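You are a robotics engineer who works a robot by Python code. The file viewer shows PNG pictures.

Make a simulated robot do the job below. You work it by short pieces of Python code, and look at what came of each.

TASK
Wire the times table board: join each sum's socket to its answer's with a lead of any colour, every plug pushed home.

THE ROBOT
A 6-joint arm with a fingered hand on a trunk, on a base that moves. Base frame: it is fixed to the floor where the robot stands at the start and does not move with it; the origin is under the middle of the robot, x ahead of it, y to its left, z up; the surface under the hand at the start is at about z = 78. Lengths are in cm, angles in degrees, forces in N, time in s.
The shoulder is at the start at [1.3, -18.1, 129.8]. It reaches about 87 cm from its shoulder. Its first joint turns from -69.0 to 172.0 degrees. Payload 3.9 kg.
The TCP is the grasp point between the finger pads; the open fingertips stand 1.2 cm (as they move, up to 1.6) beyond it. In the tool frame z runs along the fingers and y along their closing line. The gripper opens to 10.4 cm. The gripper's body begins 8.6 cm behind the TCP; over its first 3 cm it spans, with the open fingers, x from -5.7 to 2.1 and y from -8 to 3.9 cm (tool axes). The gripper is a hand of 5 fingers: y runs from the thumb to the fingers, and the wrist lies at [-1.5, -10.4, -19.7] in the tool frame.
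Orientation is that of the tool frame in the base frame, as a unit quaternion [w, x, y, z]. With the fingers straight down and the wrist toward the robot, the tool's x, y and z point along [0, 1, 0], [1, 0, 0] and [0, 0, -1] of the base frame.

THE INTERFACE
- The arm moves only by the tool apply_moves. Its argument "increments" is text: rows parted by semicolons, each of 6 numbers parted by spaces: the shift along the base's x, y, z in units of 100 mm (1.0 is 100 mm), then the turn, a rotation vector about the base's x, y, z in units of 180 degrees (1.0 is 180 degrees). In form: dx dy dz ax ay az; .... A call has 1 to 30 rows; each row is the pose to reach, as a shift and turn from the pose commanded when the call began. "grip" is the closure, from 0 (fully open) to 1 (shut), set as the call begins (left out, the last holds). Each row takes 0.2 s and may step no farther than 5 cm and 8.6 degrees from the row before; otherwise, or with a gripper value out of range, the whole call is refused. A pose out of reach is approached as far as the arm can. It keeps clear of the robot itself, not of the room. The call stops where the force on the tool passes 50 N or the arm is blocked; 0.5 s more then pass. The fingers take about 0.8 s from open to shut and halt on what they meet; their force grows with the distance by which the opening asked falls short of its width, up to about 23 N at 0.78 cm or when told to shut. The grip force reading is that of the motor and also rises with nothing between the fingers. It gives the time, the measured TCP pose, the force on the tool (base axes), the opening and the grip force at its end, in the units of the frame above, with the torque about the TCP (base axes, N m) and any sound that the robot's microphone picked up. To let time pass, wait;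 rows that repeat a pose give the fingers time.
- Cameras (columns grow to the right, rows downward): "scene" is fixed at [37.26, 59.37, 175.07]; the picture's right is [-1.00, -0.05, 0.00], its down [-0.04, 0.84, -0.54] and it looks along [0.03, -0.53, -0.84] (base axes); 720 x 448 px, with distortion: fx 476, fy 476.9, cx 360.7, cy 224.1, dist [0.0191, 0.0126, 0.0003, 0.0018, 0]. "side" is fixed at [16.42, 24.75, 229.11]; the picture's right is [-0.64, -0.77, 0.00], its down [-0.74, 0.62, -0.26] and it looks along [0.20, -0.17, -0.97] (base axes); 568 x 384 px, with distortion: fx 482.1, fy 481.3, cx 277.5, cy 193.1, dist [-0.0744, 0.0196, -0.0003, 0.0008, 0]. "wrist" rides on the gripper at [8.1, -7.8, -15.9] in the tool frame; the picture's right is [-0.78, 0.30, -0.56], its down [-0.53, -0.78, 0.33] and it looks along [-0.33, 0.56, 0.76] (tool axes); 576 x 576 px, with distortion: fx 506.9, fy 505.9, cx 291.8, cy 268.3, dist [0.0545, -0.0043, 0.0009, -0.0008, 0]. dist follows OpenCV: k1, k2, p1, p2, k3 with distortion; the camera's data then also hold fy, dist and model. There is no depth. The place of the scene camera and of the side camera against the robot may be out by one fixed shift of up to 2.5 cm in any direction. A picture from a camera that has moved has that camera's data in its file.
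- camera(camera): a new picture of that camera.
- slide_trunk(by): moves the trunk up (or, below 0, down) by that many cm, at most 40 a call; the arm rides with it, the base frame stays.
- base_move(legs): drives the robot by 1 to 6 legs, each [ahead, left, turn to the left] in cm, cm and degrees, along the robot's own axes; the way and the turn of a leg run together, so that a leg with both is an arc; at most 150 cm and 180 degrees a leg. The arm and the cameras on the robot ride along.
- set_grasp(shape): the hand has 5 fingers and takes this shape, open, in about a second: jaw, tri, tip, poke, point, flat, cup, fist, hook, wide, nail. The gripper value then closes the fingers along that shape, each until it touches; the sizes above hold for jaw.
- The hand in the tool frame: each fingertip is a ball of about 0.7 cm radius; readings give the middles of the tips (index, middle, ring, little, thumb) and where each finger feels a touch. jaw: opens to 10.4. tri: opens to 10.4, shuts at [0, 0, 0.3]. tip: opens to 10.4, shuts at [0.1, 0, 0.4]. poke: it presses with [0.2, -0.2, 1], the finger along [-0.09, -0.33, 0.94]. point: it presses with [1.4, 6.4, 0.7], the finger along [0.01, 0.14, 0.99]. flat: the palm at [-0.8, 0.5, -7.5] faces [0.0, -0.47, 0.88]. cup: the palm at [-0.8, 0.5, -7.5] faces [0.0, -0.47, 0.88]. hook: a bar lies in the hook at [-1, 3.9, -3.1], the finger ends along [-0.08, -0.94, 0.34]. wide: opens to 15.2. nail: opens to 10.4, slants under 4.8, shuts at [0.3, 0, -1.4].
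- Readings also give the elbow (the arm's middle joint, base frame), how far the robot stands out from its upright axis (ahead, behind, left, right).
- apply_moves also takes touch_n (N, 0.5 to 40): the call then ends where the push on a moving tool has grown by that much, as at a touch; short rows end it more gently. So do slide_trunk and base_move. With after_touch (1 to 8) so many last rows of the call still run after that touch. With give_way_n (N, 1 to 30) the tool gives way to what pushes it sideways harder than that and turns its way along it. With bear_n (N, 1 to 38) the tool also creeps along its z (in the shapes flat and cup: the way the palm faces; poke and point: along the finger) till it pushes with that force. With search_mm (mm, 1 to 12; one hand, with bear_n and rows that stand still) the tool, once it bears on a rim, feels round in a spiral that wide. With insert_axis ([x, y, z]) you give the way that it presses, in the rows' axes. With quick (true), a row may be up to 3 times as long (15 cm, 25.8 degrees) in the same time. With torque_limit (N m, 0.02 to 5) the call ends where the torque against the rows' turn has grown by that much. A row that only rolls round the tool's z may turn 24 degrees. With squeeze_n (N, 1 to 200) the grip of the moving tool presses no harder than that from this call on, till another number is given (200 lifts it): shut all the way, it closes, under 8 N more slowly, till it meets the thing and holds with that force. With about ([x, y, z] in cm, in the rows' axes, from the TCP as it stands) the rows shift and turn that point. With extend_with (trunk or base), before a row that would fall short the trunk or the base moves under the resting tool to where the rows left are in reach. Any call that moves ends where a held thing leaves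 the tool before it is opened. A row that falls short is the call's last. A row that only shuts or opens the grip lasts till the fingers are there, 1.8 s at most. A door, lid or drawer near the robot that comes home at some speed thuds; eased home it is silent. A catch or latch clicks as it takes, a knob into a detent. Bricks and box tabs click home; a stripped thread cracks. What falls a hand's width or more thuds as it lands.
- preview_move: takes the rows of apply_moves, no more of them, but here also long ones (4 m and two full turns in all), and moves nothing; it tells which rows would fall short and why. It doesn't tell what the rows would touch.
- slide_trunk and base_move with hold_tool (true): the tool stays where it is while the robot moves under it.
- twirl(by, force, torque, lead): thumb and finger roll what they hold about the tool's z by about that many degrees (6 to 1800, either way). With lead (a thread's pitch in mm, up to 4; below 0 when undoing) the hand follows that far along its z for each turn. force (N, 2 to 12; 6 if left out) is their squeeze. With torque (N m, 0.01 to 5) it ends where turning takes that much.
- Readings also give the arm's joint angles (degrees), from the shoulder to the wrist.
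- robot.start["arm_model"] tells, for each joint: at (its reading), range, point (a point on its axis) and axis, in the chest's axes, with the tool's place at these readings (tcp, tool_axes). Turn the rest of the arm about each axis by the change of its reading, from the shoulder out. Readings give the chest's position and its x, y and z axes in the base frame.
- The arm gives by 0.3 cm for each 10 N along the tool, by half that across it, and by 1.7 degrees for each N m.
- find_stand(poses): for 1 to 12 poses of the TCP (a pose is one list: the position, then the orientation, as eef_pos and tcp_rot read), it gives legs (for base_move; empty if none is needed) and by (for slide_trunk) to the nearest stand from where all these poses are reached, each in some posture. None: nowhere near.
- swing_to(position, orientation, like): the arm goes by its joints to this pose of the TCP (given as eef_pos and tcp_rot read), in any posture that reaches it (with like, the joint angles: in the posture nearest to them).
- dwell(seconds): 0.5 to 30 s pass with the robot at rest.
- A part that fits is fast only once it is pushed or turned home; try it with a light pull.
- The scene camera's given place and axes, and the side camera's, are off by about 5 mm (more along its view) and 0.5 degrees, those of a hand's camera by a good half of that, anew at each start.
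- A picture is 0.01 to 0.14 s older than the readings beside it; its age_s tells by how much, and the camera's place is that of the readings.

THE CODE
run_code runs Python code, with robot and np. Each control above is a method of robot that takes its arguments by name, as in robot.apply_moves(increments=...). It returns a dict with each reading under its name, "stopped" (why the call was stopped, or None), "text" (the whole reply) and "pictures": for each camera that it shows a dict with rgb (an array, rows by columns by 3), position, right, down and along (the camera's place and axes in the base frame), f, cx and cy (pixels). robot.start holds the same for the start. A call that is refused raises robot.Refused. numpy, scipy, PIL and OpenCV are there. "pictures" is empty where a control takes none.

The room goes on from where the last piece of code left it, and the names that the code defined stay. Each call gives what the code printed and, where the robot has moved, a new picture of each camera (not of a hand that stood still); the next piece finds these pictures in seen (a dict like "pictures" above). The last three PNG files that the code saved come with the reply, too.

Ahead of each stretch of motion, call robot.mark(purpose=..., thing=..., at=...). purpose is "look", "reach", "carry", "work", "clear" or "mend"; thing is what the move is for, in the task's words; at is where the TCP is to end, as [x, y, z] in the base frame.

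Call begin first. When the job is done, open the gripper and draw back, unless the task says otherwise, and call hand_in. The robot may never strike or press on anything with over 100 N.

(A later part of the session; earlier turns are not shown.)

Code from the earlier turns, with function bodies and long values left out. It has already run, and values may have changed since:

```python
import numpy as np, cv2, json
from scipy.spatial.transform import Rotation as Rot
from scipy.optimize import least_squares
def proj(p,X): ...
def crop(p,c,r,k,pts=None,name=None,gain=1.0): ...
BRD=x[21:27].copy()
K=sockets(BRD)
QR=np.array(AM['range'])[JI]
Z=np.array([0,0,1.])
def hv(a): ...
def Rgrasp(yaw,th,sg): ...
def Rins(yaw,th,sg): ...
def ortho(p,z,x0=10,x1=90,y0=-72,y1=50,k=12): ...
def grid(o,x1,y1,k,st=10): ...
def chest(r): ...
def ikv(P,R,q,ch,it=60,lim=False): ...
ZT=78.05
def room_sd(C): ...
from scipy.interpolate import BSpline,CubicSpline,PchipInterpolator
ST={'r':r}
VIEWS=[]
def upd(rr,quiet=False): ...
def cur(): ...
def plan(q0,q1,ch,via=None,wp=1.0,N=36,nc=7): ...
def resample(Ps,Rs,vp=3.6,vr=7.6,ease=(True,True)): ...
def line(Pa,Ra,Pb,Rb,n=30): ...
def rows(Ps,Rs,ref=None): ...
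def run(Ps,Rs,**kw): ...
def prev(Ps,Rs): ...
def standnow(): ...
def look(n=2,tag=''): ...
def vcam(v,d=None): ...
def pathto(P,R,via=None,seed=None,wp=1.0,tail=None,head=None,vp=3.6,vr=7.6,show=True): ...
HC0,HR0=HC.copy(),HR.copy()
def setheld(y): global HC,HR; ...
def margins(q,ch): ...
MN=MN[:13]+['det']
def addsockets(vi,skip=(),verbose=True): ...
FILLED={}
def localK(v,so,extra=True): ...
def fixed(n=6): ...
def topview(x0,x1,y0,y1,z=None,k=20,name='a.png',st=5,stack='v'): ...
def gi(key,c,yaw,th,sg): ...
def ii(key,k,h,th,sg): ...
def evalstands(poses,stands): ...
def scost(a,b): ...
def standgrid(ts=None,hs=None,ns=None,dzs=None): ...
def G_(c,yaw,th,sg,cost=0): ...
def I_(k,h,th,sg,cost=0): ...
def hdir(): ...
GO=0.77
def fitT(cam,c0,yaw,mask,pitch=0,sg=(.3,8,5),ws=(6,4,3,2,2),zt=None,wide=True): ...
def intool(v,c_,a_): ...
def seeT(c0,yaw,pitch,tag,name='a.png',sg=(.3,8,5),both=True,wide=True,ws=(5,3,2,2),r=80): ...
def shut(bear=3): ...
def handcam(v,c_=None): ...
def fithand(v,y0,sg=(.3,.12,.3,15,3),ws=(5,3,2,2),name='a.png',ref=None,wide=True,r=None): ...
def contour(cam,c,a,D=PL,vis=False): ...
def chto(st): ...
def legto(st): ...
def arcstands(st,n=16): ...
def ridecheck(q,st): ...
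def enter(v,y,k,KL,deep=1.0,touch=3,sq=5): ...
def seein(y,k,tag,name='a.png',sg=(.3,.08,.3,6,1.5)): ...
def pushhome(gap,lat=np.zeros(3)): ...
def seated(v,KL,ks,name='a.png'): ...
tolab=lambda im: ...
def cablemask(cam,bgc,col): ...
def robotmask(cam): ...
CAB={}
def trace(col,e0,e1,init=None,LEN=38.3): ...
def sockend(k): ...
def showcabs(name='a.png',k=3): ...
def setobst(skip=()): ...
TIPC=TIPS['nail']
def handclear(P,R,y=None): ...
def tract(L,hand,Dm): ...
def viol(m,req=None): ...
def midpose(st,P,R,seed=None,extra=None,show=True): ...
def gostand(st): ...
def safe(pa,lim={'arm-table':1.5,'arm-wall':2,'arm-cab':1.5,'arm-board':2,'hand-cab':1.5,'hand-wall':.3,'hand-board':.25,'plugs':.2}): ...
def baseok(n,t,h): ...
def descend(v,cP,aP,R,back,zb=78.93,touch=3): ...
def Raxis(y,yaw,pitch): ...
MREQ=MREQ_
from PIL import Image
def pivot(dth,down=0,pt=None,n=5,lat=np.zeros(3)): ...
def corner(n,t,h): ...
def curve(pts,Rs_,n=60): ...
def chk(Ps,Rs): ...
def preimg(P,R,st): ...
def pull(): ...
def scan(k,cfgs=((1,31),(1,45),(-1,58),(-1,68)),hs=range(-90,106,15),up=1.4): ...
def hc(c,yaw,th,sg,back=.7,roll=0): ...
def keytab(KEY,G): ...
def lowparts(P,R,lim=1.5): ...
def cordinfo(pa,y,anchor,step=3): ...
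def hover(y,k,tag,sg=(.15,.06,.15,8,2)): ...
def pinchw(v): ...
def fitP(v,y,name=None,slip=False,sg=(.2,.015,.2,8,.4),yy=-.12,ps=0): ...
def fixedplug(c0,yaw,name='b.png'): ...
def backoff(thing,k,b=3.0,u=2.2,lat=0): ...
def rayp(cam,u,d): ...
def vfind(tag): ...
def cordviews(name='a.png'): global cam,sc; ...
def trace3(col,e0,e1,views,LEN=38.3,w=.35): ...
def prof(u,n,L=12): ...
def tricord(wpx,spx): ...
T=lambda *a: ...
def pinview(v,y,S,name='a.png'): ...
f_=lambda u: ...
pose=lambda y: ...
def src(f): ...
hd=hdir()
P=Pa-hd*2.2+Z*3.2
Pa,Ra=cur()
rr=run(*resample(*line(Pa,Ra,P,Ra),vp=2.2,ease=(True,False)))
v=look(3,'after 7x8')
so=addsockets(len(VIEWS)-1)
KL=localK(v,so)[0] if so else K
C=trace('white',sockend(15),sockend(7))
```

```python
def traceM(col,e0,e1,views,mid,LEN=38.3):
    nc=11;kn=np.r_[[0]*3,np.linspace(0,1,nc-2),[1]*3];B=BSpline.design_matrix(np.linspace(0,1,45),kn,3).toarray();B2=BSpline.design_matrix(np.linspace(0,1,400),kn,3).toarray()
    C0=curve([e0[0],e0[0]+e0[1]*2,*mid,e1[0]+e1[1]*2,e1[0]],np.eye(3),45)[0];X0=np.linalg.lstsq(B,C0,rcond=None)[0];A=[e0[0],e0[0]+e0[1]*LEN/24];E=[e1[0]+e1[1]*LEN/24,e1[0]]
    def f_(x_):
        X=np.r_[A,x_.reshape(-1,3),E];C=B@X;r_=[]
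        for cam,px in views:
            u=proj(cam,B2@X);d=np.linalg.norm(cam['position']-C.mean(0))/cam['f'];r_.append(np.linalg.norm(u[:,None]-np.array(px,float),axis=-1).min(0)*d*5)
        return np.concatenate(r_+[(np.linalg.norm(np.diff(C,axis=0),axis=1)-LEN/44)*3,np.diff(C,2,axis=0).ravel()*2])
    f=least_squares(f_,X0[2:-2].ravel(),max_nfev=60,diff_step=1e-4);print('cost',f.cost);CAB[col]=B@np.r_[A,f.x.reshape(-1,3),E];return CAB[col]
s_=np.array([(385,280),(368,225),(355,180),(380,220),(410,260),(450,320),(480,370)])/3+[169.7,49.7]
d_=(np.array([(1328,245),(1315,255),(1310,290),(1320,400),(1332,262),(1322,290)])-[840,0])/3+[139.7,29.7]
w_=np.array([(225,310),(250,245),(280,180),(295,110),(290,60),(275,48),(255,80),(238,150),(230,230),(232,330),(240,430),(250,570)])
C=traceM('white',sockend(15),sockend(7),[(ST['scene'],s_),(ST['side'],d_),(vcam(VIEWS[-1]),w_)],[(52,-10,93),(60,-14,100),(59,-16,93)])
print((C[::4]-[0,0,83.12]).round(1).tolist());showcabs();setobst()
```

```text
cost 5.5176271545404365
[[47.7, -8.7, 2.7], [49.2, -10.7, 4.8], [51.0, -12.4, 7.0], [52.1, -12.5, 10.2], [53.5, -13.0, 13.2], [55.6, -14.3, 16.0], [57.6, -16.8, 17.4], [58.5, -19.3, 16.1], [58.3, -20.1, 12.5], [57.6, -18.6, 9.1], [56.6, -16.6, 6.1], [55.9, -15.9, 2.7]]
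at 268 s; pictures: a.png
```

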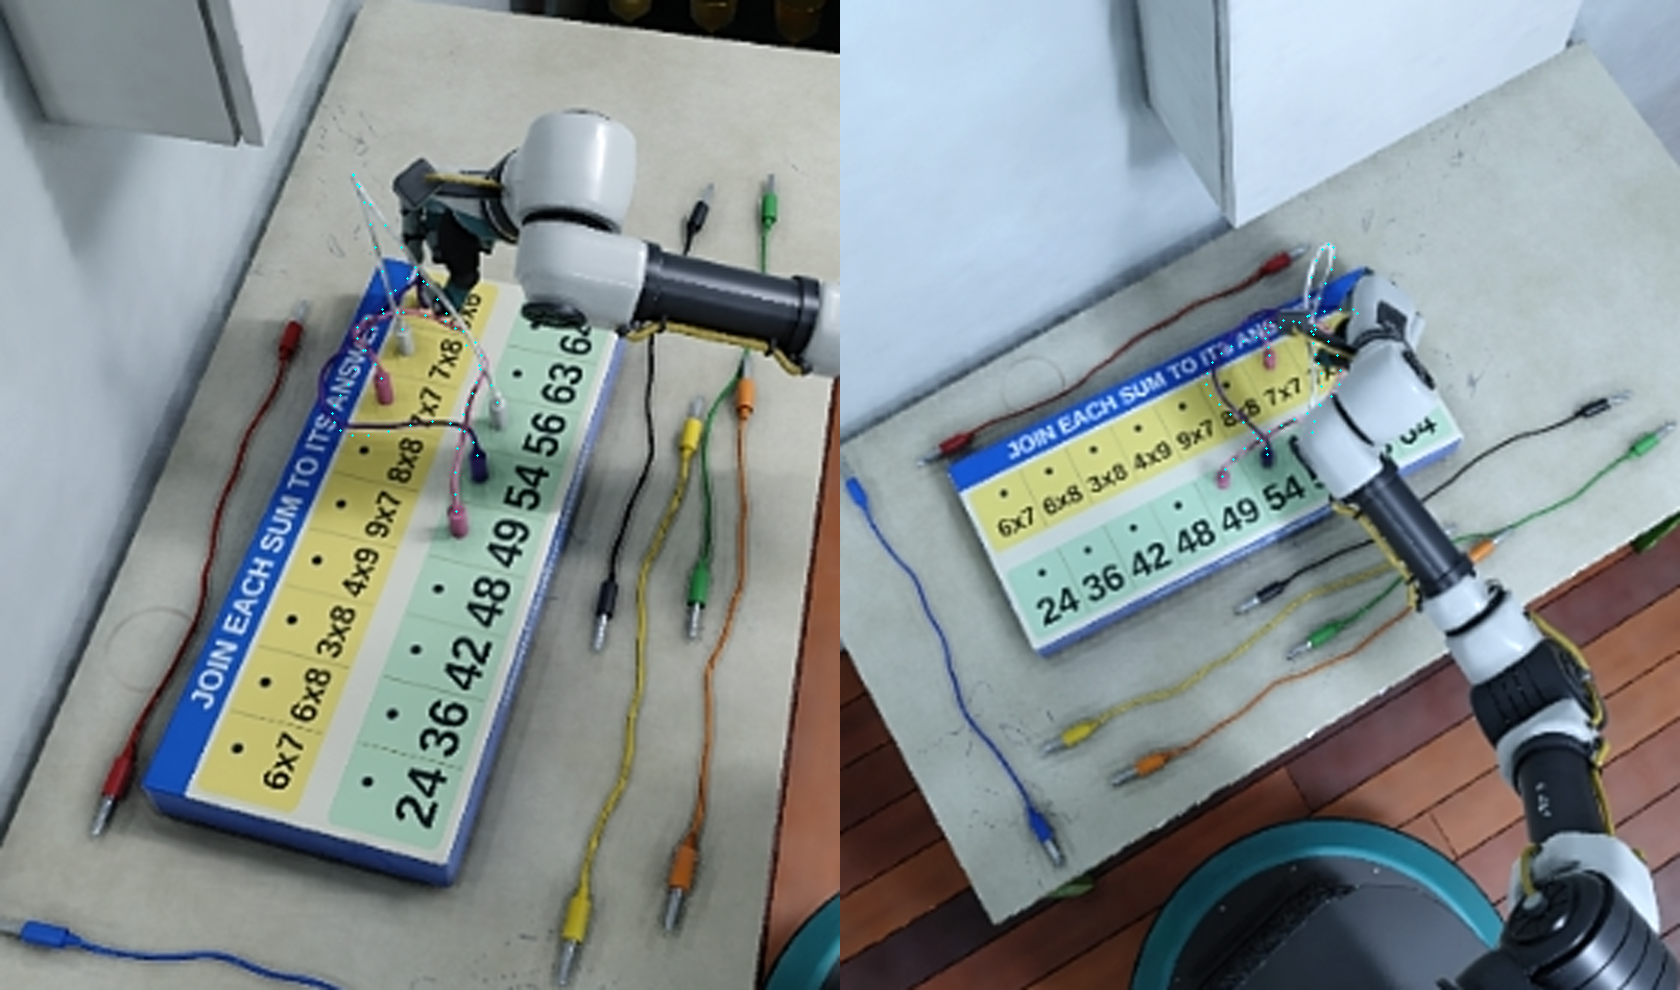

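```python
bL=np.array([38.66,4.55,78.78])
for th in(-10,0,8,15,22,30):
    print(th,[round(float(hc(bL,80.5,th,1,.7,ro)[1]),2) for ro in(-20,-15,-10,-5,0,5,10,15)], hc(bL,80.5,th,1,.7,0).round(1))
print(np.c_[HC0,HR0].round(2).tolist())
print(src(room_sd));print(MN)
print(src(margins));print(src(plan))
topview(20,50,-45,35,z=78.4,k=16,st=5)
```

```text
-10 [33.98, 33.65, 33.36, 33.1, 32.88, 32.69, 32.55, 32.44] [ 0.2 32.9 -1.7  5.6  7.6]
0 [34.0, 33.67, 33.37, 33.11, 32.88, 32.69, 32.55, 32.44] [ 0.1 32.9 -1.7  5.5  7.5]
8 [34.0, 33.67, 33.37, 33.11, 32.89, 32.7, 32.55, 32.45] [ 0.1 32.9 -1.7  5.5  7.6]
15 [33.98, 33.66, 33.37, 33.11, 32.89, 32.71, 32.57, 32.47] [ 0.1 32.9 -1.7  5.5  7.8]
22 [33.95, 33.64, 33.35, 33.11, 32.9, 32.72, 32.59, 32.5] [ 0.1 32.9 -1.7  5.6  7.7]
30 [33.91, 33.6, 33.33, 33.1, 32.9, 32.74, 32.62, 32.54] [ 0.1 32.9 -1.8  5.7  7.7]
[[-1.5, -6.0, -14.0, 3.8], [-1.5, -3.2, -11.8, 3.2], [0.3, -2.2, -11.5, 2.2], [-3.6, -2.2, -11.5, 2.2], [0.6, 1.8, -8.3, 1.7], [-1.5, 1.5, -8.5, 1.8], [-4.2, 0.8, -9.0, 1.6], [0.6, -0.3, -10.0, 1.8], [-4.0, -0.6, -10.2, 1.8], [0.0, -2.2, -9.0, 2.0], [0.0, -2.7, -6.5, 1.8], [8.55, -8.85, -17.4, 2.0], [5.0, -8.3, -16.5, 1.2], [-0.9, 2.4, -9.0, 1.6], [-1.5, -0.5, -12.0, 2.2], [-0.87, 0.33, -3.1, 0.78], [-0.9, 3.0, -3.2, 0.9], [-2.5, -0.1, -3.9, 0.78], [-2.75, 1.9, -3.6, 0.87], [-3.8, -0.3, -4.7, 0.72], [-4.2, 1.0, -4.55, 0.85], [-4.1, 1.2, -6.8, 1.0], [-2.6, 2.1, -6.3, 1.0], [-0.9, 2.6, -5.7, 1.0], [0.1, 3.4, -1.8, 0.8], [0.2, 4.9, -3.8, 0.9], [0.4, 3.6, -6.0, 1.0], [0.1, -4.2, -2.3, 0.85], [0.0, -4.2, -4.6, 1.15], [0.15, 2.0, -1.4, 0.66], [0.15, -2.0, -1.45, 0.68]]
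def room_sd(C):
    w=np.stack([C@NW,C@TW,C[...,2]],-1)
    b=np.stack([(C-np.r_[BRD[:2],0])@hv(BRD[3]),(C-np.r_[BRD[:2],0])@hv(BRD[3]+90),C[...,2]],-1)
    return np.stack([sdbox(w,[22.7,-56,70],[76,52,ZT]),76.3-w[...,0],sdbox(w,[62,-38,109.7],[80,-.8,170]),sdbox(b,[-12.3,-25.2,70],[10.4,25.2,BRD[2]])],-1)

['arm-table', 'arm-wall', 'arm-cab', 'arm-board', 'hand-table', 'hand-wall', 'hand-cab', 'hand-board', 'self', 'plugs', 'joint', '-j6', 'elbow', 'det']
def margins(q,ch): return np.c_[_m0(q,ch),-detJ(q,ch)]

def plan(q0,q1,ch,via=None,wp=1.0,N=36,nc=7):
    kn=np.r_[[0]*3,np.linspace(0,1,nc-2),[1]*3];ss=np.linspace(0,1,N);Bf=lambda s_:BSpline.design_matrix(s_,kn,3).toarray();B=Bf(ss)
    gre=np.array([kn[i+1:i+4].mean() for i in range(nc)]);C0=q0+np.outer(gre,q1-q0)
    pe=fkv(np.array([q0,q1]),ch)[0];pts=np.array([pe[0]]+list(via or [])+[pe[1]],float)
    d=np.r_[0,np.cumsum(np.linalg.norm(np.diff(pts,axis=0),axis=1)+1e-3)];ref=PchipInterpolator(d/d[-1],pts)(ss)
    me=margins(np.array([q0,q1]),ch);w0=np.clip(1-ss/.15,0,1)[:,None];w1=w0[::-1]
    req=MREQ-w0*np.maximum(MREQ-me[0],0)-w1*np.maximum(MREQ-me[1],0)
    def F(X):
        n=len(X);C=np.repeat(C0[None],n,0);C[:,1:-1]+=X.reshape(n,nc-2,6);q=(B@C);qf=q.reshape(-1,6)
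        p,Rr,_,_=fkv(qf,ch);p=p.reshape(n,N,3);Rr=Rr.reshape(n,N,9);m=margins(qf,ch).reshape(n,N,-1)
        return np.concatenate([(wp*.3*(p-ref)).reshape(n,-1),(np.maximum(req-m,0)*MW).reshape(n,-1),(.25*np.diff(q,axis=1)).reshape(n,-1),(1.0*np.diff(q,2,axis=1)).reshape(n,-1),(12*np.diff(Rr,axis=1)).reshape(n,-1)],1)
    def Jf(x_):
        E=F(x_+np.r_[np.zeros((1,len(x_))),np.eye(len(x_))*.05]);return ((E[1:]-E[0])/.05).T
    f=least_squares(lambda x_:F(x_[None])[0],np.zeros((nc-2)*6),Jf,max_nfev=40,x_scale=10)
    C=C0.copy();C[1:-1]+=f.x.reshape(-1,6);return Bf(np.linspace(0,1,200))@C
at 268 s; pictures: a.png
```

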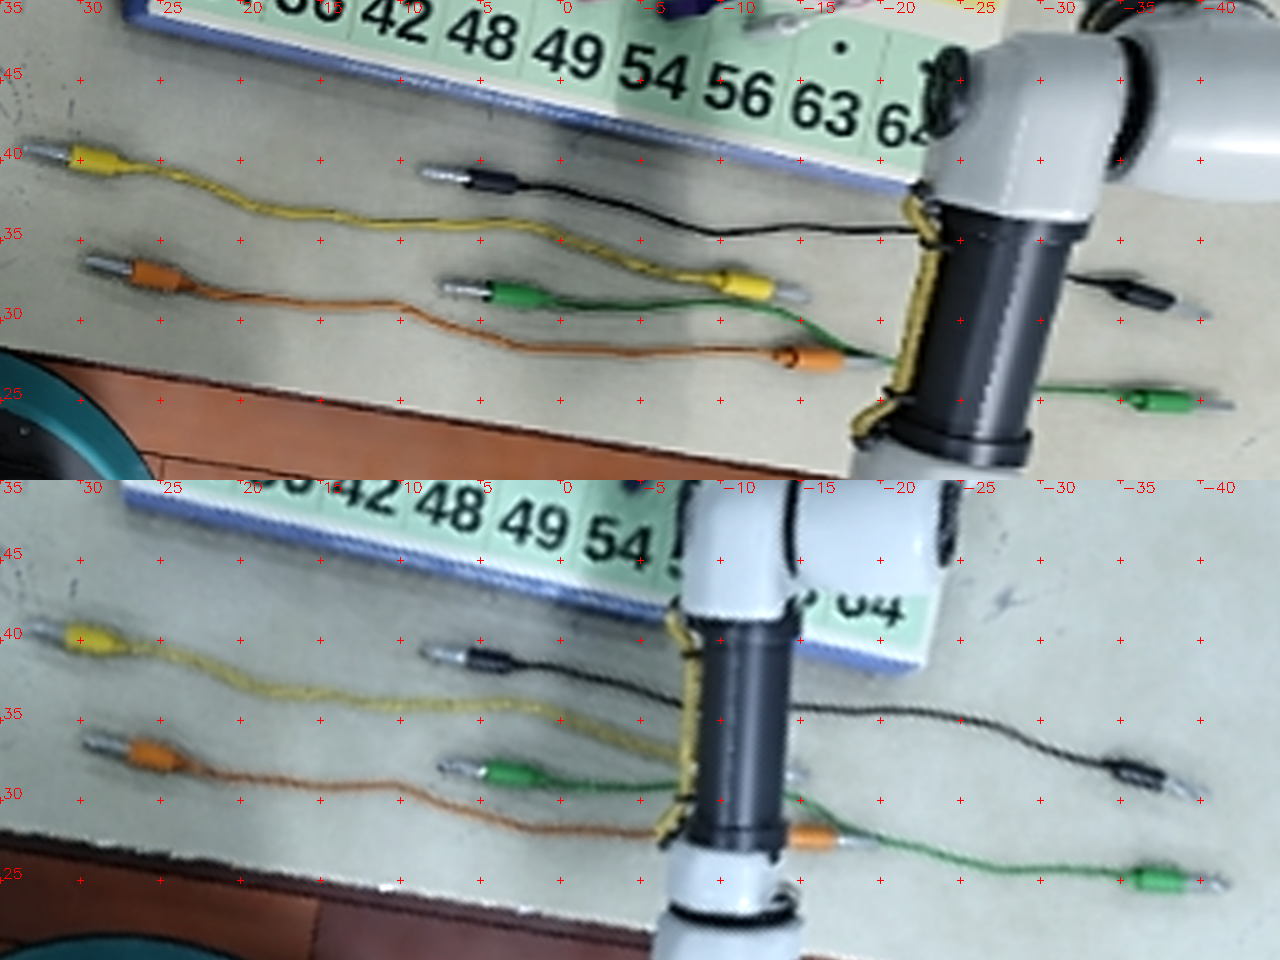

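```python
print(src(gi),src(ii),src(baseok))
gL=np.array([31.58,2.95,78.78]);gR=np.array([24.85,-39.3,78.78]);yL=np.array([40.0,29.45,78.78]);yR=np.array([32.25,-11.2,78.78])
G=np.array([standnow()])
def show(alts,G=G):
    for lab,cst,po in alts:
        SC,QQ=evalstands(po,G);print(lab,SC.min(0).round(1),QQ[0,0].round())
print('gL');show([G_(gL,81,th,1) for th in(26,30,34)])
print('yL');show([G_(yL,78.5,th,1) for th in(26,30,34)])
print('63');show([I_(16,h,30,1) for h in(0,5,10,15,25)])
print('64');show([I_(17,h,30,1) for h in(0,5,10,15,25)])
print('yR');show([G_(yR,yw,44,-1) for yw in(-120,-100,-80,-60)])
print('gR');show([G_(gR+[1,2,0],yw,44,-1) for yw in(-130,-110,-95)])
print('8x8');show([I_(5,h,th,-1) for h in(-45,-36,-28) for th in(44,62)])
print('9x7');show([I_(4,h,th,-1) for h in(-45,-36,-28) for th in(44,62)])
scan(16,cfgs=((1,31),(-1,58)),hs=range(-30,46,5))
scan(5,cfgs=((-1,45),(-1,58),(-1,68)),hs=range(-70,1,7))
```

```text
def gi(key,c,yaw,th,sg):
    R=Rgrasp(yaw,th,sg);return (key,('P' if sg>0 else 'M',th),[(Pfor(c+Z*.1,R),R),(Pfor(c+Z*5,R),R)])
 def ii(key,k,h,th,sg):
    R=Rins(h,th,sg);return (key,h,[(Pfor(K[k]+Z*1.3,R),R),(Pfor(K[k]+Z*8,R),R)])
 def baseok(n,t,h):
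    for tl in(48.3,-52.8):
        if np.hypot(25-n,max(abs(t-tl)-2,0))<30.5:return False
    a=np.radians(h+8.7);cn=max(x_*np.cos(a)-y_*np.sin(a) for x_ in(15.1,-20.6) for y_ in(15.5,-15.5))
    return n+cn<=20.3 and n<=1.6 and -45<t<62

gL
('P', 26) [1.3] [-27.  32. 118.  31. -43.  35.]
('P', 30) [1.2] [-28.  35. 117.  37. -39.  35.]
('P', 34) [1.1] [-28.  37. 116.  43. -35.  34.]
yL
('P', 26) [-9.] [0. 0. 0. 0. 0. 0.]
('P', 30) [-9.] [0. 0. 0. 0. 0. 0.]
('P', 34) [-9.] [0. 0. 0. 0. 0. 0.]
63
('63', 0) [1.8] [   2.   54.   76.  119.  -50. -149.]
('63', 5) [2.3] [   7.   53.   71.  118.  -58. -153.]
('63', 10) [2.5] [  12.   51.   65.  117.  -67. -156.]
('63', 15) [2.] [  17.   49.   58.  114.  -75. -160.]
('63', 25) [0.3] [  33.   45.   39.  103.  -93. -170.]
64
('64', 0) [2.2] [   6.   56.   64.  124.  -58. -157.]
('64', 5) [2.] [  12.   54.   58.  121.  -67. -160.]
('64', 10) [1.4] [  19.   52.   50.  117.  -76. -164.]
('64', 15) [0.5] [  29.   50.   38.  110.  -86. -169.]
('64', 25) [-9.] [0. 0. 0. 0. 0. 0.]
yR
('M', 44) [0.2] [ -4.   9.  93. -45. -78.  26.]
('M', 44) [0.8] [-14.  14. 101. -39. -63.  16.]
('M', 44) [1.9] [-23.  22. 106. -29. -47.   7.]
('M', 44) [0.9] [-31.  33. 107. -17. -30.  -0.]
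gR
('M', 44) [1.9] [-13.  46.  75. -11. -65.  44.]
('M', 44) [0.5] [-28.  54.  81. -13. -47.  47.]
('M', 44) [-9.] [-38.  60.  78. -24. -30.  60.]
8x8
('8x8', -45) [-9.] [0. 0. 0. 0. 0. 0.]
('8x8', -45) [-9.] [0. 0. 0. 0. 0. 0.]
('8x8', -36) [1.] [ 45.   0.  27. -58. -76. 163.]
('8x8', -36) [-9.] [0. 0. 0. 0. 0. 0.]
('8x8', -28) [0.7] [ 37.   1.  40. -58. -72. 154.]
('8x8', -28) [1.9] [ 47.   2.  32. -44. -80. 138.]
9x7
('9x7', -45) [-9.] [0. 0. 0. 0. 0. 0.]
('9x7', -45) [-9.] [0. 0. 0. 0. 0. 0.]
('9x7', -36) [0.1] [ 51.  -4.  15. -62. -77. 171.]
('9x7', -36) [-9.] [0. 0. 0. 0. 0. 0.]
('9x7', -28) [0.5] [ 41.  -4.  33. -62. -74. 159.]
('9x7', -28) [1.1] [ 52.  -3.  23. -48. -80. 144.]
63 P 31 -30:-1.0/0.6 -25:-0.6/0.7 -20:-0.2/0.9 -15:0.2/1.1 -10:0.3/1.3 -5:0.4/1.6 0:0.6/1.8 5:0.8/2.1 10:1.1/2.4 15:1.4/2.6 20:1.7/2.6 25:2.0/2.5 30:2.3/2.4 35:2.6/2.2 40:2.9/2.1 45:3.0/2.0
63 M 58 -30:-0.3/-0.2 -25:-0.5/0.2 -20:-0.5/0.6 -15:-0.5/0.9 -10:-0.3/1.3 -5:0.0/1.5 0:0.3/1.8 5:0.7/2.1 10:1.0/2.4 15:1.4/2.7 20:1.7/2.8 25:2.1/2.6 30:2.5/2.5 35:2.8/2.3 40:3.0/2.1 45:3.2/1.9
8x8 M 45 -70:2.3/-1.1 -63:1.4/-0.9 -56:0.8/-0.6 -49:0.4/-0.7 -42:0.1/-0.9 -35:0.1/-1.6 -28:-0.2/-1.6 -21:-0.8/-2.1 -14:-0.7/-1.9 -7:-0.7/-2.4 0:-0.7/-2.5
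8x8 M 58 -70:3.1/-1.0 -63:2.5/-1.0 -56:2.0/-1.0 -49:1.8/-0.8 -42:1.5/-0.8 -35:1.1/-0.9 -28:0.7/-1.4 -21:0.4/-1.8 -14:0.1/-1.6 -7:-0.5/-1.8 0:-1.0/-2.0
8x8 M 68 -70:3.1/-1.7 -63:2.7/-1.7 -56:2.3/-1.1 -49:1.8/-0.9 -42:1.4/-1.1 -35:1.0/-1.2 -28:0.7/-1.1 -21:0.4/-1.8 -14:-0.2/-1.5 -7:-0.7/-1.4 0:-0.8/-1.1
at 268 s; pictures: none, as the robot has not moved
```

```python
import time;t0=time.time()
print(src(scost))
G=standgrid(ts=np.arange(14,62,4),hs=np.arange(-20,61,8),ns=(1,-4,-9,-14,-19),dzs=(3,-12))
print(len(G))
KEY={'gL':[G_(gL,81,th,1) for th in(27,32)],'yL':[G_(yL,78.5,th,1) for th in(27,32)],
 '63':[I_(16,h,30,1) for h in(0,8,16,25)],'64':[I_(17,h,30,1) for h in(0,8,16,25)],
 'yR':[G_(yR,-100,th,-1) for th in(40,48)],'gR':[G_(gR+[1,2,0],-110,th,-1) for th in(40,48)],
 '8x8':[I_(5,h,55,-1) for h in(-45,-36,-28)],'9x7':[I_(4,h,55,-1) for h in(-45,-36,-28)],
 'bL':[G_(bL-[2,0,0],81,th,1) for th in(27,32)],'bR':[G_(np.array([31.6,-36,78.8]),-107,th,-1) for th in(40,48)]}
TAB=keytab(KEY,G);print(time.time()-t0)
def best(names_,top=6):
    s=np.min([TAB[n] for n in names_],0);print(names_)
    for j in np.argsort(-s)[:top]:print('   ',G[j].round(1),[round(float(TAB[n][j]),1) for n in names_])
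best(['yL']);best(['yL','64']);best(['gL','63','yL']);best(['yR','8x8','gR','9x7']);best(['64','yR','8x8','9x7']);best(['gL','63','64','gR','8x8','9x7','bL','bR'])
```

```text
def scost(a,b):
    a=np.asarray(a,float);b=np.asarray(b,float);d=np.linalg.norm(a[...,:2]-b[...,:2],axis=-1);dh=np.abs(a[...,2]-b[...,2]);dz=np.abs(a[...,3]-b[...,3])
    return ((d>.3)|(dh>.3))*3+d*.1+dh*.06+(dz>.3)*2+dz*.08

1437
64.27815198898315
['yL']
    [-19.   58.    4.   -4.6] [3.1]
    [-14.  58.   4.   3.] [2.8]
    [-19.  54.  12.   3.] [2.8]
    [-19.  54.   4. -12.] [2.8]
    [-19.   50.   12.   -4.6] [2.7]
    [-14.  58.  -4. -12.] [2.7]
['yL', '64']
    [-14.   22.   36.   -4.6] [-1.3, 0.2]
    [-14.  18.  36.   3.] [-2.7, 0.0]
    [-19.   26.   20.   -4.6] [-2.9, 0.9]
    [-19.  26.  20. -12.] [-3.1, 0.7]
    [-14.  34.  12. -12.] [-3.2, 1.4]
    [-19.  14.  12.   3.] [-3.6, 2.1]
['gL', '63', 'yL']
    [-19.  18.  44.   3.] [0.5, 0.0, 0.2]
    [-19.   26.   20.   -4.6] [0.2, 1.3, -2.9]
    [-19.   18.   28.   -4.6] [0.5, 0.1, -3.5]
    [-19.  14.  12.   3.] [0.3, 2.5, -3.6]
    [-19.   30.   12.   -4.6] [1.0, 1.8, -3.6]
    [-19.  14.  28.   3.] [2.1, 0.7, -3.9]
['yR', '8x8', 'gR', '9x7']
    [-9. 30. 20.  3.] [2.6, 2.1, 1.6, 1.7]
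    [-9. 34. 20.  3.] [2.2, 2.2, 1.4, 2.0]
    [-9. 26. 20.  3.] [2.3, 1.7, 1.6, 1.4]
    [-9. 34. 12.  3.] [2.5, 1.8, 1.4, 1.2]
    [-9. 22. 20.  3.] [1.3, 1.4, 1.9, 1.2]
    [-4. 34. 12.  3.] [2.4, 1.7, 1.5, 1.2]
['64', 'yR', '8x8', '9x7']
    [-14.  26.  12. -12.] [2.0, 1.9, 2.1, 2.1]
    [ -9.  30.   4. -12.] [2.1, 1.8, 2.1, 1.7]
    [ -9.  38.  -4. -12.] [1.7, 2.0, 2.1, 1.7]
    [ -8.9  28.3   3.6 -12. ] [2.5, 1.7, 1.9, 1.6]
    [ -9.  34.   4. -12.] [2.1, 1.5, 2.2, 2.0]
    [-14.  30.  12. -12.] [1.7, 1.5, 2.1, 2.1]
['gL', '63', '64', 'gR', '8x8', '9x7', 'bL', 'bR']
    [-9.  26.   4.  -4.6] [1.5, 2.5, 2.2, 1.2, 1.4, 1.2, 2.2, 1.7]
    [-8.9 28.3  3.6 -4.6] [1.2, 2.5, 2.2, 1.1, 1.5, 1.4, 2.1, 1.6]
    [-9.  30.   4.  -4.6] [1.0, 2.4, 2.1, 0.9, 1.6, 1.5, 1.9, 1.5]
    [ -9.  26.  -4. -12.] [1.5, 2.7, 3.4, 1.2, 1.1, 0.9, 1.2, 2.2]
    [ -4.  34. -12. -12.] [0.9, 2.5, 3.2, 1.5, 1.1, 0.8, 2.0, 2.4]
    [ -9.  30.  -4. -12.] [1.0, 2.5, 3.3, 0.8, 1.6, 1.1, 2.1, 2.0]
at 268 s; pictures: none, as the robot has not moved
```

```python
print(BRD,TIPC,ZT)
BX,BY=hv(BRD[3]),hv(BRD[3]+90);bco=lambda p:np.array([(np.array(p)[:2]-BRD[:2])@BX[:2],(np.array(p)[:2]-BRD[:2])@BY[:2]])
print('black L',bco(bL),'yellow cord',bco([35.9,4]),bco([35.7,1.5]),bco([36.05,8]))
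# board front edges as seen
ims=[]
for nm in('scene','side'):
    cam=ST[nm];pts=[np.r_[BRD[:2],z]+BX*u+BY*w for z in(ZT,BRD[2]) for u in(-12.3,-11.5) for w in(4,8,12,16)]
    ims.append(crop(cam,proj(cam,np.array([43,8,80.])),40,9,proj(cam,np.array(pts)),gain=1.2)[0])
Image.fromarray(np.hstack(ims)).save('a.png')
for th in(22,30):
  for ro in(0,-8,-12,-16,-20):
    R=Rot.from_rotvec(hv(80.5)*np.radians(ro)).as_matrix()@Rgrasp(80.5,th,1);C=HC0@R.T;C=C-C[-1];low=(C[:,2]-HR0);C[:,2]-=low.min()-.1
    u=C@BX;hh=C[:,2];m=(hh-HR0<5.1)
    print(th,ro,'thumb z %.2f index z %.2f u %.2f'%(hh[-1],hh[-2],u[-2]),'reach toward board %.2f'%((u+np.where(hh<5,HR0,np.sqrt(np.maximum(HR0**2-(hh-5)**2,0))))[m].max()),'lowest',np.argsort(low)[:2])
```

```text
[ 54.68   0.42  83.12 -12.61   5.22   9.54] [ 0.2  -0.1  -1.42] 78.10216191991609
black L [-16.53   0.53] yellow cord [-19.11  -0.61] [-18.76  -3.09] [-19.84   3.33]
22 0 thumb z 0.81 index z 0.76 u 3.99 reach toward board 7.84 lowest [29 30]
22 -8 thumb z 0.78 index z 1.29 u 3.96 reach toward board 7.46 lowest [30 27]
22 -12 thumb z 0.78 index z 1.57 u 3.92 reach toward board 7.23 lowest [30 27]
22 -16 thumb z 0.82 index z 1.87 u 3.85 reach toward board 6.96 lowest [27 30]
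22 -20 thumb z 0.98 index z 2.30 u 3.77 reach toward board 6.57 lowest [27 30]
30 0 thumb z 0.80 index z 0.76 u 3.99 reach toward board 7.85 lowest [29 30]
30 -8 thumb z 0.78 index z 1.29 u 3.96 reach toward board 7.50 lowest [30 27]
30 -12 thumb z 0.78 index z 1.57 u 3.91 reach toward board 7.27 lowest [30 27]
30 -16 thumb z 0.87 index z 1.93 u 3.85 reach toward board 7.02 lowest [27 30]
30 -20 thumb z 1.03 index z 2.36 u 3.77 reach toward board 6.67 lowest [27 30]
at 268 s; pictures: a.png
```

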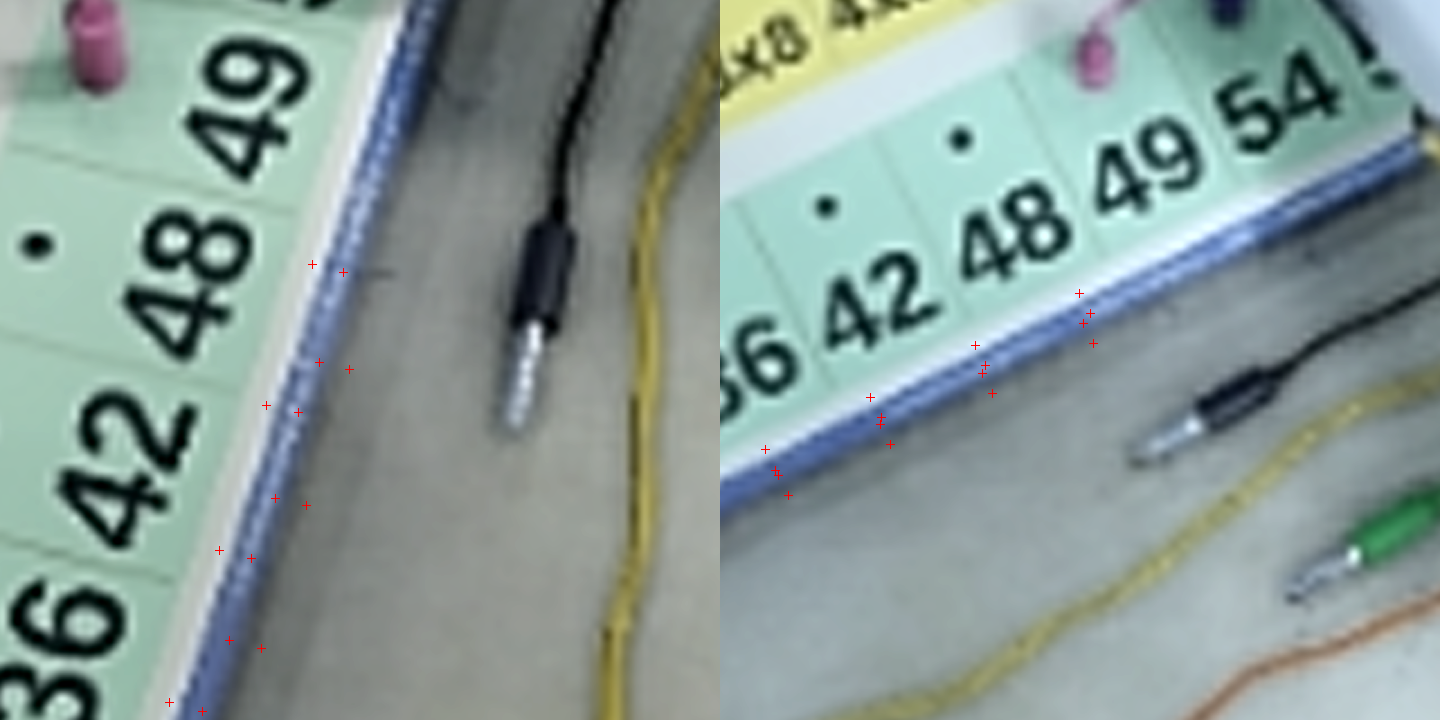

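```python
FILLED[17]='x';setobst()
scan(16,cfgs=((1,28),(1,33),(1,42),(-1,58)),hs=range(-30,46,5),up=1.5)
scan(16,cfgs=((1,30),(1,42),(-1,58)),hs=range(-30,46,5),up=2.1)
del FILLED[17];setobst()
scan(17,cfgs=((1,30),),hs=range(-30,46,5))
print(Rins(0,30,1).round(2))
```

```text
63 P 28 -30:-1.0/0.6 -25:-0.6/0.7 -20:-0.2/0.9 -15:-0.2/1.1 -10:-0.4/1.4 -5:-0.5/1.6 0:-0.5/1.9 5:-0.4/2.2 10:-0.5/2.5 15:-0.9/2.7 20:-1.2/2.6 25:-1.1/2.5 30:-0.7/2.3 35:-0.8/2.2 40:-1.1/2.0 45:-1.3/1.9
63 P 33 -30:-0.9/0.5 -25:-0.6/0.6 -20:-0.2/0.8 -15:-0.2/1.0 -10:-0.4/1.2 -5:-0.6/1.5 0:-0.5/1.8 5:-0.4/2.0 10:-0.6/2.3 15:-1.0/2.4 20:-1.1/2.6 25:-0.9/2.4 30:-0.5/2.3 35:-0.6/2.2 40:-0.8/2.0 45:-0.9/1.9
63 P 42 -30:-1.1/0.2 -25:-0.6/0.5 -20:-0.2/0.6 -15:-0.3/0.8 -10:-0.5/1.0 -5:-0.6/1.2 0:-0.5/1.4 5:-0.3/1.5 10:-0.6/1.7 15:-0.8/1.9 20:-0.7/2.0 25:-0.4/2.2 30:-0.1/2.3 35:-0.1/2.2 40:-0.2/2.0 45:-0.2/1.8
63 M 58 -30:-0.3/-0.2 -25:-0.5/0.2 -20:-0.6/0.6 -15:-0.5/0.9 -10:-0.3/1.2 -5:-0.6/1.5 0:-0.9/1.7 5:-0.8/2.0 10:-0.5/2.3 15:-0.0/2.6 20:-0.1/2.7 25:0.0/2.6 30:0.2/2.4 35:-0.1/2.3 40:-0.3/2.1 45:-0.5/1.8
63 P 30 -30:-0.8/0.3 -25:-0.3/0.6 -20:0.1/0.8 -15:-0.1/1.0 -10:-0.3/1.2 -5:-0.5/1.4 0:-0.5/1.6 5:-0.3/1.8 10:-0.4/2.1 15:-0.7/2.4 20:-0.8/2.3 25:-0.7/2.2 30:-0.4/2.0 35:-0.3/1.9 40:-0.5/1.7 45:-0.6/1.6
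63 P 42 -30:-0.8/-0.1 -25:-0.5/0.3 -20:-0.1/0.6 -15:-0.1/0.7 -10:-0.3/0.9 -5:-0.4/1.2 0:-0.3/1.4 5:-0.2/1.7 10:-0.2/1.8 15:-0.2/2.0 20:-0.2/2.2 25:-0.0/2.1 30:0.2/2.0 35:0.4/1.8 40:0.4/1.7 45:0.4/1.6
63 M 58 -30:-0.1/-0.0 -25:-0.3/0.3 -20:-0.4/0.4 -15:-0.3/0.6 -10:-0.1/0.8 -5:-0.2/1.1 0:-0.4/1.4 5:-0.3/1.7 10:-0.1/2.0 15:0.2/2.4 20:0.1/2.4 25:0.2/2.3 30:0.2/2.1 35:-0.1/1.9 40:-0.4/1.8 45:-0.5/1.5
64 P 30 -30:3.4/2.2 -25:3.5/2.7 -20:3.7/3.1 -15:4.0/3.3 -10:4.3/3.5 -5:4.7/3.8 0:5.1/4.1 5:5.5/4.4 10:5.9/4.7 15:6.1/4.9 20:6.4/5.2 25:6.6/5.4 30:6.5/5.5 35:6.1/5.7 40:5.7/5.9 45:5.4/5.8
[[-0.5  -0.    0.87]
 [-0.    1.    0.  ]
 [-0.87  0.   -0.5 ]]
at 268 s; pictures: none, as the robot has not moved
```

```python
def facegap(P,R):
    C=HC0@R.T+P;u=(C[:,:2]-BRD[:2])@BX[:2];du=np.maximum(-11.7-u,0);dz=np.maximum(C[:,2]-BRD[2],0);return (np.hypot(du,dz)-HR0).min()
def tipsat(P,R):
    C=HC0[-2:]@R.T+P;return [(round(float(-11.7-bco(c)[0]),2),round(float(bco(c)[1]),2),round(float(c[2]-ZT),2)) for c in C]
fromb=lambda d,w,z:np.r_[BRD[:2],z]+BX*(-11.7-d)+BY*w
G=np.array([standnow()])
for yw in(25,32,40,50,60):
    for th in(24,30):
        R=Rgrasp(yw,th,1);P=fromb(3.55,-1.3,79.0)-R@HC0[-2]
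        SC,QQ=evalstands([(P,R),(P+Z*4,R)],G);print(yw,th,'gap %.2f'%facegap(P,R),tipsat(P,R),SC.min().round(1),QQ[0,0].round(),handclear(P,R).round(1))
```

```text
25 24 gap 1.62 [(3.55, -1.3, 0.9), (6.01, 1.86, 0.94)] -3.2 [ -8.  -5. 104. -34. -63.  81.] [ 0.2 35.9  1.   8.2 10.5]
25 30 gap 1.80 [(3.55, -1.3, 0.9), (6.01, 1.85, 0.94)] -2.9 [-11.  -4. 105. -33. -56.  86.] [ 0.2 36.1  1.2  8.4 10.7]
32 24 gap 1.28 [(3.55, -1.3, 0.9), (6.37, 1.53, 0.94)] -2.4 [-10.  -2. 107. -27. -61.  74.] [ 0.2 35.5  0.7  7.9 10.2]
32 30 gap 1.44 [(3.55, -1.3, 0.9), (6.38, 1.53, 0.94)] -1.9 [-12.  -1. 107. -25. -54.  79.] [ 0.2 35.7  0.8  8.1 10.4]
40 24 gap 0.91 [(3.55, -1.3, 0.9), (6.74, 1.11, 0.94)] -1.2 [-11.   2. 109. -19. -59.  67.] [ 0.2 35.2  0.3  7.6  9.9]
40 30 gap 1.05 [(3.55, -1.3, 0.9), (6.74, 1.11, 0.94)] -0.7 [-14.   4. 109. -16. -52.  71.] [ 0.2 35.3  0.4  7.7 10.1]
50 24 gap 0.50 [(3.55, -1.3, 0.9), (7.11, 0.52, 0.94)] -0.1 [-13.   7. 111.  -7. -57.  58.] [ 0.2 34.7 -0.1  7.3  9.6]
50 30 gap 0.61 [(3.55, -1.3, 0.9), (7.11, 0.52, 0.94)] 0.3 [-15.  10. 111.  -3. -50.  62.] [ 0.2 34.8  0.   7.4  9.8]
60 24 gap 0.16 [(3.55, -1.3, 0.9), (7.37, -0.12, 0.94)] 0.9 [-14.  14. 112.   5. -55.  49.] [ 0.2 34.4 -0.4  7.   9.4]
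60 30 gap 0.23 [(3.55, -1.3, 0.9), (7.37, -0.13, 0.94)] 1.3 [-16.  17. 112.  10. -48.  52.] [ 0.2 34.4 -0.4  7.1  9.5]
at 268 s; pictures: none, as the robot has not moved
```

```python
ch=chest(ST['r'])
for yw in(32,40,50):
    R=Rgrasp(yw,30,1);P=fromb(3.55,-1.3,79.0)-R@HC0[-2]
    q=ikv(P[None],R[None],np.array([[-12,0,107,-25,-54,79.]]),ch)[0]
    print(yw,q.round(),dict(zip(MN,margins(q,ch)[0].round(1))))
print(QR,MREQ)
def npose(yw,th=30):
    R=Rgrasp(yw,th,1);P=fromb(3.55,-1.3,79.0)-R@HC0[-2];return (('n',yw),0,[(P,R),(P+Z*4,R)])
n0,t0_,h0,z0=standnow()
G=np.array([(n0,t0_,h0,z) for z in(4,0,z0,-9,-14,-19)])
for yw in(32,40,48):print(yw,evalstands(npose(yw)[2],G)[0].min(0).round(1))
for n in('63','gL','64','gR','8x8','bR','9x7'):print(n,keytab({n:KEY[n]},G)[n].round(1))
```

```text
32 [[-12.  -1. 108. -25. -54.  79.]] {'arm-table': np.float64(8.7), 'arm-wall': np.float64(46.5), 'arm-cab': np.float64(37.9), 'arm-board': np.float64(13.8), 'hand-table': np.float64(0.2), 'hand-wall': np.float64(35.7), 'hand-cab': np.float64(34.6), 'hand-board': np.float64(0.8), 'self': np.float64(-4.1), 'plugs': np.float64(8.1), 'joint': np.float64(22.3), '-j6': np.float64(54.1), 'elbow': np.float64(108.1), 'det': np.float64(19.6)}
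40 [[-14.   4. 110. -16. -52.  71.]] {'arm-table': np.float64(8.7), 'arm-wall': np.float64(46.6), 'arm-cab': np.float64(37.7), 'arm-board': np.float64(13.7), 'hand-table': np.float64(0.2), 'hand-wall': np.float64(35.3), 'hand-cab': np.float64(34.4), 'hand-board': np.float64(0.4), 'self': np.float64(-1.6), 'plugs': np.float64(7.7), 'joint': np.float64(26.7), '-j6': np.float64(52.2), 'elbow': np.float64(110.2), 'det': np.float64(18.3)}
50 [[-15.  10. 112.  -3. -50.  62.]] {'arm-table': np.float64(8.7), 'arm-wall': np.float64(46.4), 'arm-cab': np.float64(37.1), 'arm-board': np.float64(13.4), 'hand-table': np.float64(0.2), 'hand-wall': np.float64(34.8), 'hand-cab': np.float64(34.0), 'hand-board': np.float64(0.0), 'self': np.float64(0.7), 'plugs': np.float64(7.4), 'joint': np.float64(32.0), '-j6': np.float64(50.2), 'elbow': np.float64(112.0), 'det': np.float64(17.3)}
[[ -66.  170.]
 [ -23.  147.]
 [   2.  144.]
 [-164.  164.]
 [-115.  115.]
 [-172.  172.]] [ 3.   3.   3.   5.   2.   2.5  3.   2.   3.   2.   6.  14.  16.   7. ]
32 [-1.7 -1.8 -1.9 -2.  -2.1 -2.2]
40 [-0.9 -0.8 -0.7 -0.5 -0.4 -0.3]
48 [-0.2 -0.1  0.1  0.4  0.7  1. ]
63 [1.2 2.5 2.5 2.5 2.7 2.7]
gL [ 2.3  1.9  1.2  0.5 -9.  -9. ]
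64 [-9.   1.3  2.2  2.3  2.5  2.7]
gR [ 2.   1.8  1.1 -9.  -9.  -9. ]
8x8 [-9.   0.6  1.5  1.9  2.1  1.9]
bR [ 1.9  2.3  1.6  1.1 -9.  -9. ]
9x7 [-9.  -9.   1.4  1.6  1.6  1.6]
at 268 s; pictures: none, as the robot has not moved
```

```python
G=standgrid(ts=np.arange(2,36,4),hs=np.arange(-12,37,8),ns=(-4,-9,-14,-19),dzs=(2,-11))
KEY['n35']=[npose(35)];KEY['n42']=[npose(42)];KEY['bL55']=[G_(bL-[1,0,0],55,30,1)]
TAB=keytab({n:KEY[n] for n in('n35','n42','bL55','63','gL','64','gR','8x8','bR','9x7')},G)
best(['n35','bL55','63','gL','64']);best(['n35','bL55','63','gL','64','gR','8x8','bR','9x7']);best(['n42','bL55','63','gL','64','gR','8x8','bR','9x7']);best(['gR','8x8','bR','9x7'])
```

```text
['n35', 'bL55', '63', 'gL', '64']
    [-19.   22.   20.   -4.6] [0.7, 2.0, 1.9, 1.0, 0.9]
    [-19.  26.  12. -11.] [0.6, 2.2, 2.5, 0.5, 2.0]
    [-9.  34.   4.  -4.6] [1.0, 1.8, 2.2, 0.4, 1.2]
    [-14.   30.   12.   -4.6] [1.3, 1.9, 1.8, 0.3, 1.2]
    [-19.   26.   12.   -4.6] [0.3, 1.6, 2.4, 1.6, 1.4]
    [-19.   26.   20.   -4.6] [1.8, 2.0, 1.3, 0.2, 0.9]
['n35', 'bL55', '63', 'gL', '64', 'gR', '8x8', 'bR', '9x7']
    [-9.  34.   4.  -4.6] [1.0, 1.8, 2.2, 0.4, 1.2, 0.9, 1.9, 1.4, 1.7]
    [ -9.  34.  -4. -11.] [-0.4, 1.6, 2.5, 0.5, 3.0, 1.0, 1.8, 2.0, 1.4]
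    [-9.  30.   4.  -4.6] [-0.4, 1.2, 2.4, 1.0, 2.1, 0.9, 1.6, 1.5, 1.5]
    [-9. 26. 12.  2.] [-0.5, 0.7, 1.0, 1.5, 0.0, 2.0, 1.3, 1.9, 0.3]
    [-4.  34.  -4.  -4.6] [-0.5, 1.3, 2.5, 0.8, 2.1, 1.4, 1.5, 1.8, 0.6]
    [-4. 30.  4.  2.] [-0.9, 0.6, 1.3, 1.4, 0.2, 1.9, 0.5, 1.8, 0.3]
['n42', 'bL55', '63', 'gL', '64', 'gR', '8x8', 'bR', '9x7']
    [ -9.  34.  -4. -11.] [0.4, 1.6, 2.5, 0.5, 3.0, 1.0, 1.8, 2.0, 1.4]
    [-9.  34.   4.  -4.6] [1.6, 1.8, 2.2, 0.4, 1.2, 0.9, 1.9, 1.4, 1.7]
    [-9.  30.   4.  -4.6] [0.2, 1.2, 2.4, 1.0, 2.1, 0.9, 1.6, 1.5, 1.5]
    [-4.  34.  -4.  -4.6] [0.2, 1.3, 2.5, 0.8, 2.1, 1.4, 1.5, 1.8, 0.6]
    [-9. 26. 12.  2.] [0.0, 0.7, 1.0, 1.5, 0.0, 2.0, 1.3, 1.9, 0.3]
    [-4. 30.  4.  2.] [-0.2, 0.6, 1.3, 1.4, 0.2, 1.9, 0.5, 1.8, 0.3]
['gR', '8x8', 'bR', '9x7']
    [-9. 34. 12.  2.] [1.5, 2.0, 1.4, 1.6]
    [-9. 30. 12.  2.] [1.8, 1.6, 1.7, 1.3]
    [-4. 34. 12.  2.] [1.3, 1.7, 1.5, 1.3]
    [-9. 34. 20.  2.] [1.3, 2.2, 1.4, 2.3]
    [-9. 22. 20.  2.] [1.4, 1.6, 1.9, 1.2]
    [-9.  26.   4.  -4.6] [1.2, 1.4, 1.7, 1.2]
at 268 s; pictures: none, as the robot has not moved
```

```python
print(ST['r']['fingertips'])
R=Rgrasp(53,30,1);Pg=fromb(3.35,-.55,78.98)-R@(HC0[-2]-[0,.25,0]);print(facegap(Pg,R),tipsat(Pg,R))
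P=Pg+Z*2.6
pa=pathto(P,R,head=np.array([-4,-1.5,1.5]),via=[(41,-8,96)],seed=[-15,12,111,0,-50,58],tail=Z*2.5)
print(safe(pa))
for p,R_ in list(zip(*pa))[::2]:print(p.round(1),handclear(p,R_).round(1))
prev(np.r_[pa[0],[Pg,Pg-BX*2]],np.r_[pa[1],[R,Rgrasp(68,30,1)]])
```

```text
[[0.16, 1.93, -1.39], [-0.91, -0.44, -4.57], [-2.54, -0.76, -5.69], [-3.62, -0.83, -6.29], [0.13, -1.95, -1.53]]
0.05859250777921721 [(3.12, -0.65, 0.88), (6.78, 0.98, 0.92)]
q0 [ 14.  38.  94.  10. -75.  79.] q1 [-14.  13. 121.   2. -60.  59.]
arm-table 13.8, arm-wall 30.4, arm-cab 16.5, arm-board 15.7, hand-table 5.3, hand-wall 21.5, hand-cab 11.5, hand-board 1.1, self 1.7, plugs 4.8, joint 13.5, -j6 59.6, elbow 94.1, det 8.6
[[50.0, -18.5, 91.1], [47.2, -15.6, 93.4], [44.4, -12.4, 94.9], [42.3, -9.4, 95.7], [41.0, -6.5, 95.5], [40.1, -3.6, 94.1], [39.6, -0.8, 91.3], [39.3, 1.9, 87.3]]
14 rows; preview: every row is in reach
True
[ 52.9 -17.4  90. ] [12.6 18.8  7.5  4.2  0.8]
[ 48.5 -16.9  92.5] [15.1 23.1 10.1  8.4  4.6]
[ 44.1 -12.1  95.1] [17.5 27.8 12.4 10.2  7. ]
[40.8 -6.  95.3] [17.7 31.6 12.8 11.2 10.2]
[39.6 -0.6 91.1] [13.5 33.1  8.9  8.8  7.9]
[39.1  3.2 85.2] [ 7.8 33.9  3.1  6.6  6.6]
[38.8  4.7 81.2] [ 3.7 34.2  0.5  6.6  7.7]
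16 rows; preview: every row is in reach
at 268 s; pictures: scene, wrist, side
```

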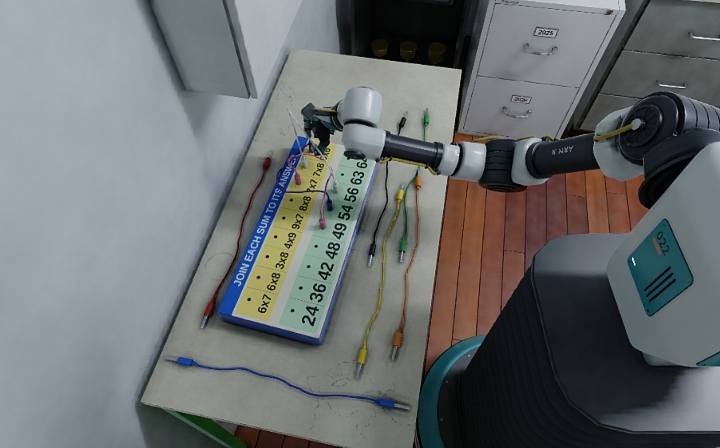

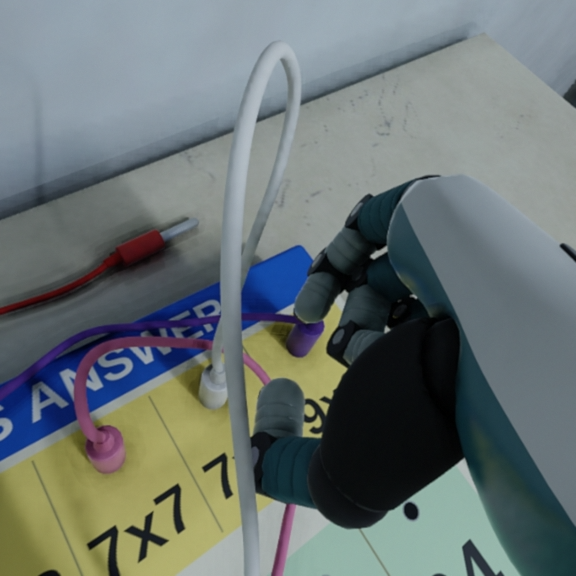

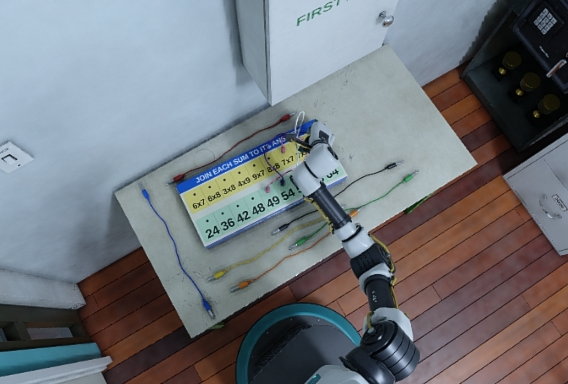

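```python
P=Pg+Z*3.6-BX*.3
pa=pathto(P,R,head=np.array([-4,-1.5,1.5]),via=[(41,-8,95)],seed=[-15,12,111,0,-50,58],tail=Z*2,show=False)
if safe(pa):
    robot.mark(purpose='reach',thing='black lead, left plug',at=Pg.round(1).tolist())
    rr=run(*pa,grip=.82);print(rr['fingertips'])
    c2,a2,yT=seeT(bL,80.5,0,'black L pre',r=110)
    v=VIEWS[-1];so=addsockets(len(VIEWS)-1);print(bco(c2))
    cam=vcam(v)
    im=ortho(cam,ZT+.22,32,46,-4,12,50);Image.fromarray(grid(np.clip(im*1.3,0,255).astype(np.uint8),46,12,50,2)).save('b.png')
```

```text
14 rows; preview: every row is in reach
t 271.5 stop None P [38.53, 4.9, 81.48] F [0.2, -0.1, -0.6] T [0.02, 0.03, -0.03] w 1.96 0.1 q [-14.  11. 119.  -0. -58.  58.]
    joints allow a turn about the tool's z of : [80.0, -180.0]
    stops so far : 1
[[0.28, 1.69, -1.37], [-0.91, -0.44, -4.57], [-2.56, -0.75, -5.45], [-3.64, -0.76, -6.11], [0.18, -1.81, -1.51]]
black L pre plug [38.55  4.45 78.8 ] yaw 80.4 pitch 1.0 (59, 0.53, 29.4) in tool [ -1.31   0.55   2.12  30.87 -27.9 ]
socket px off {11: [3.8, 2.9], 12: [3.3, 2.6], 16: [2.6, 2.3]}
[-16.62   0.41]
at 271 s; pictures: scene, wrist, side, a.png, b.png
```

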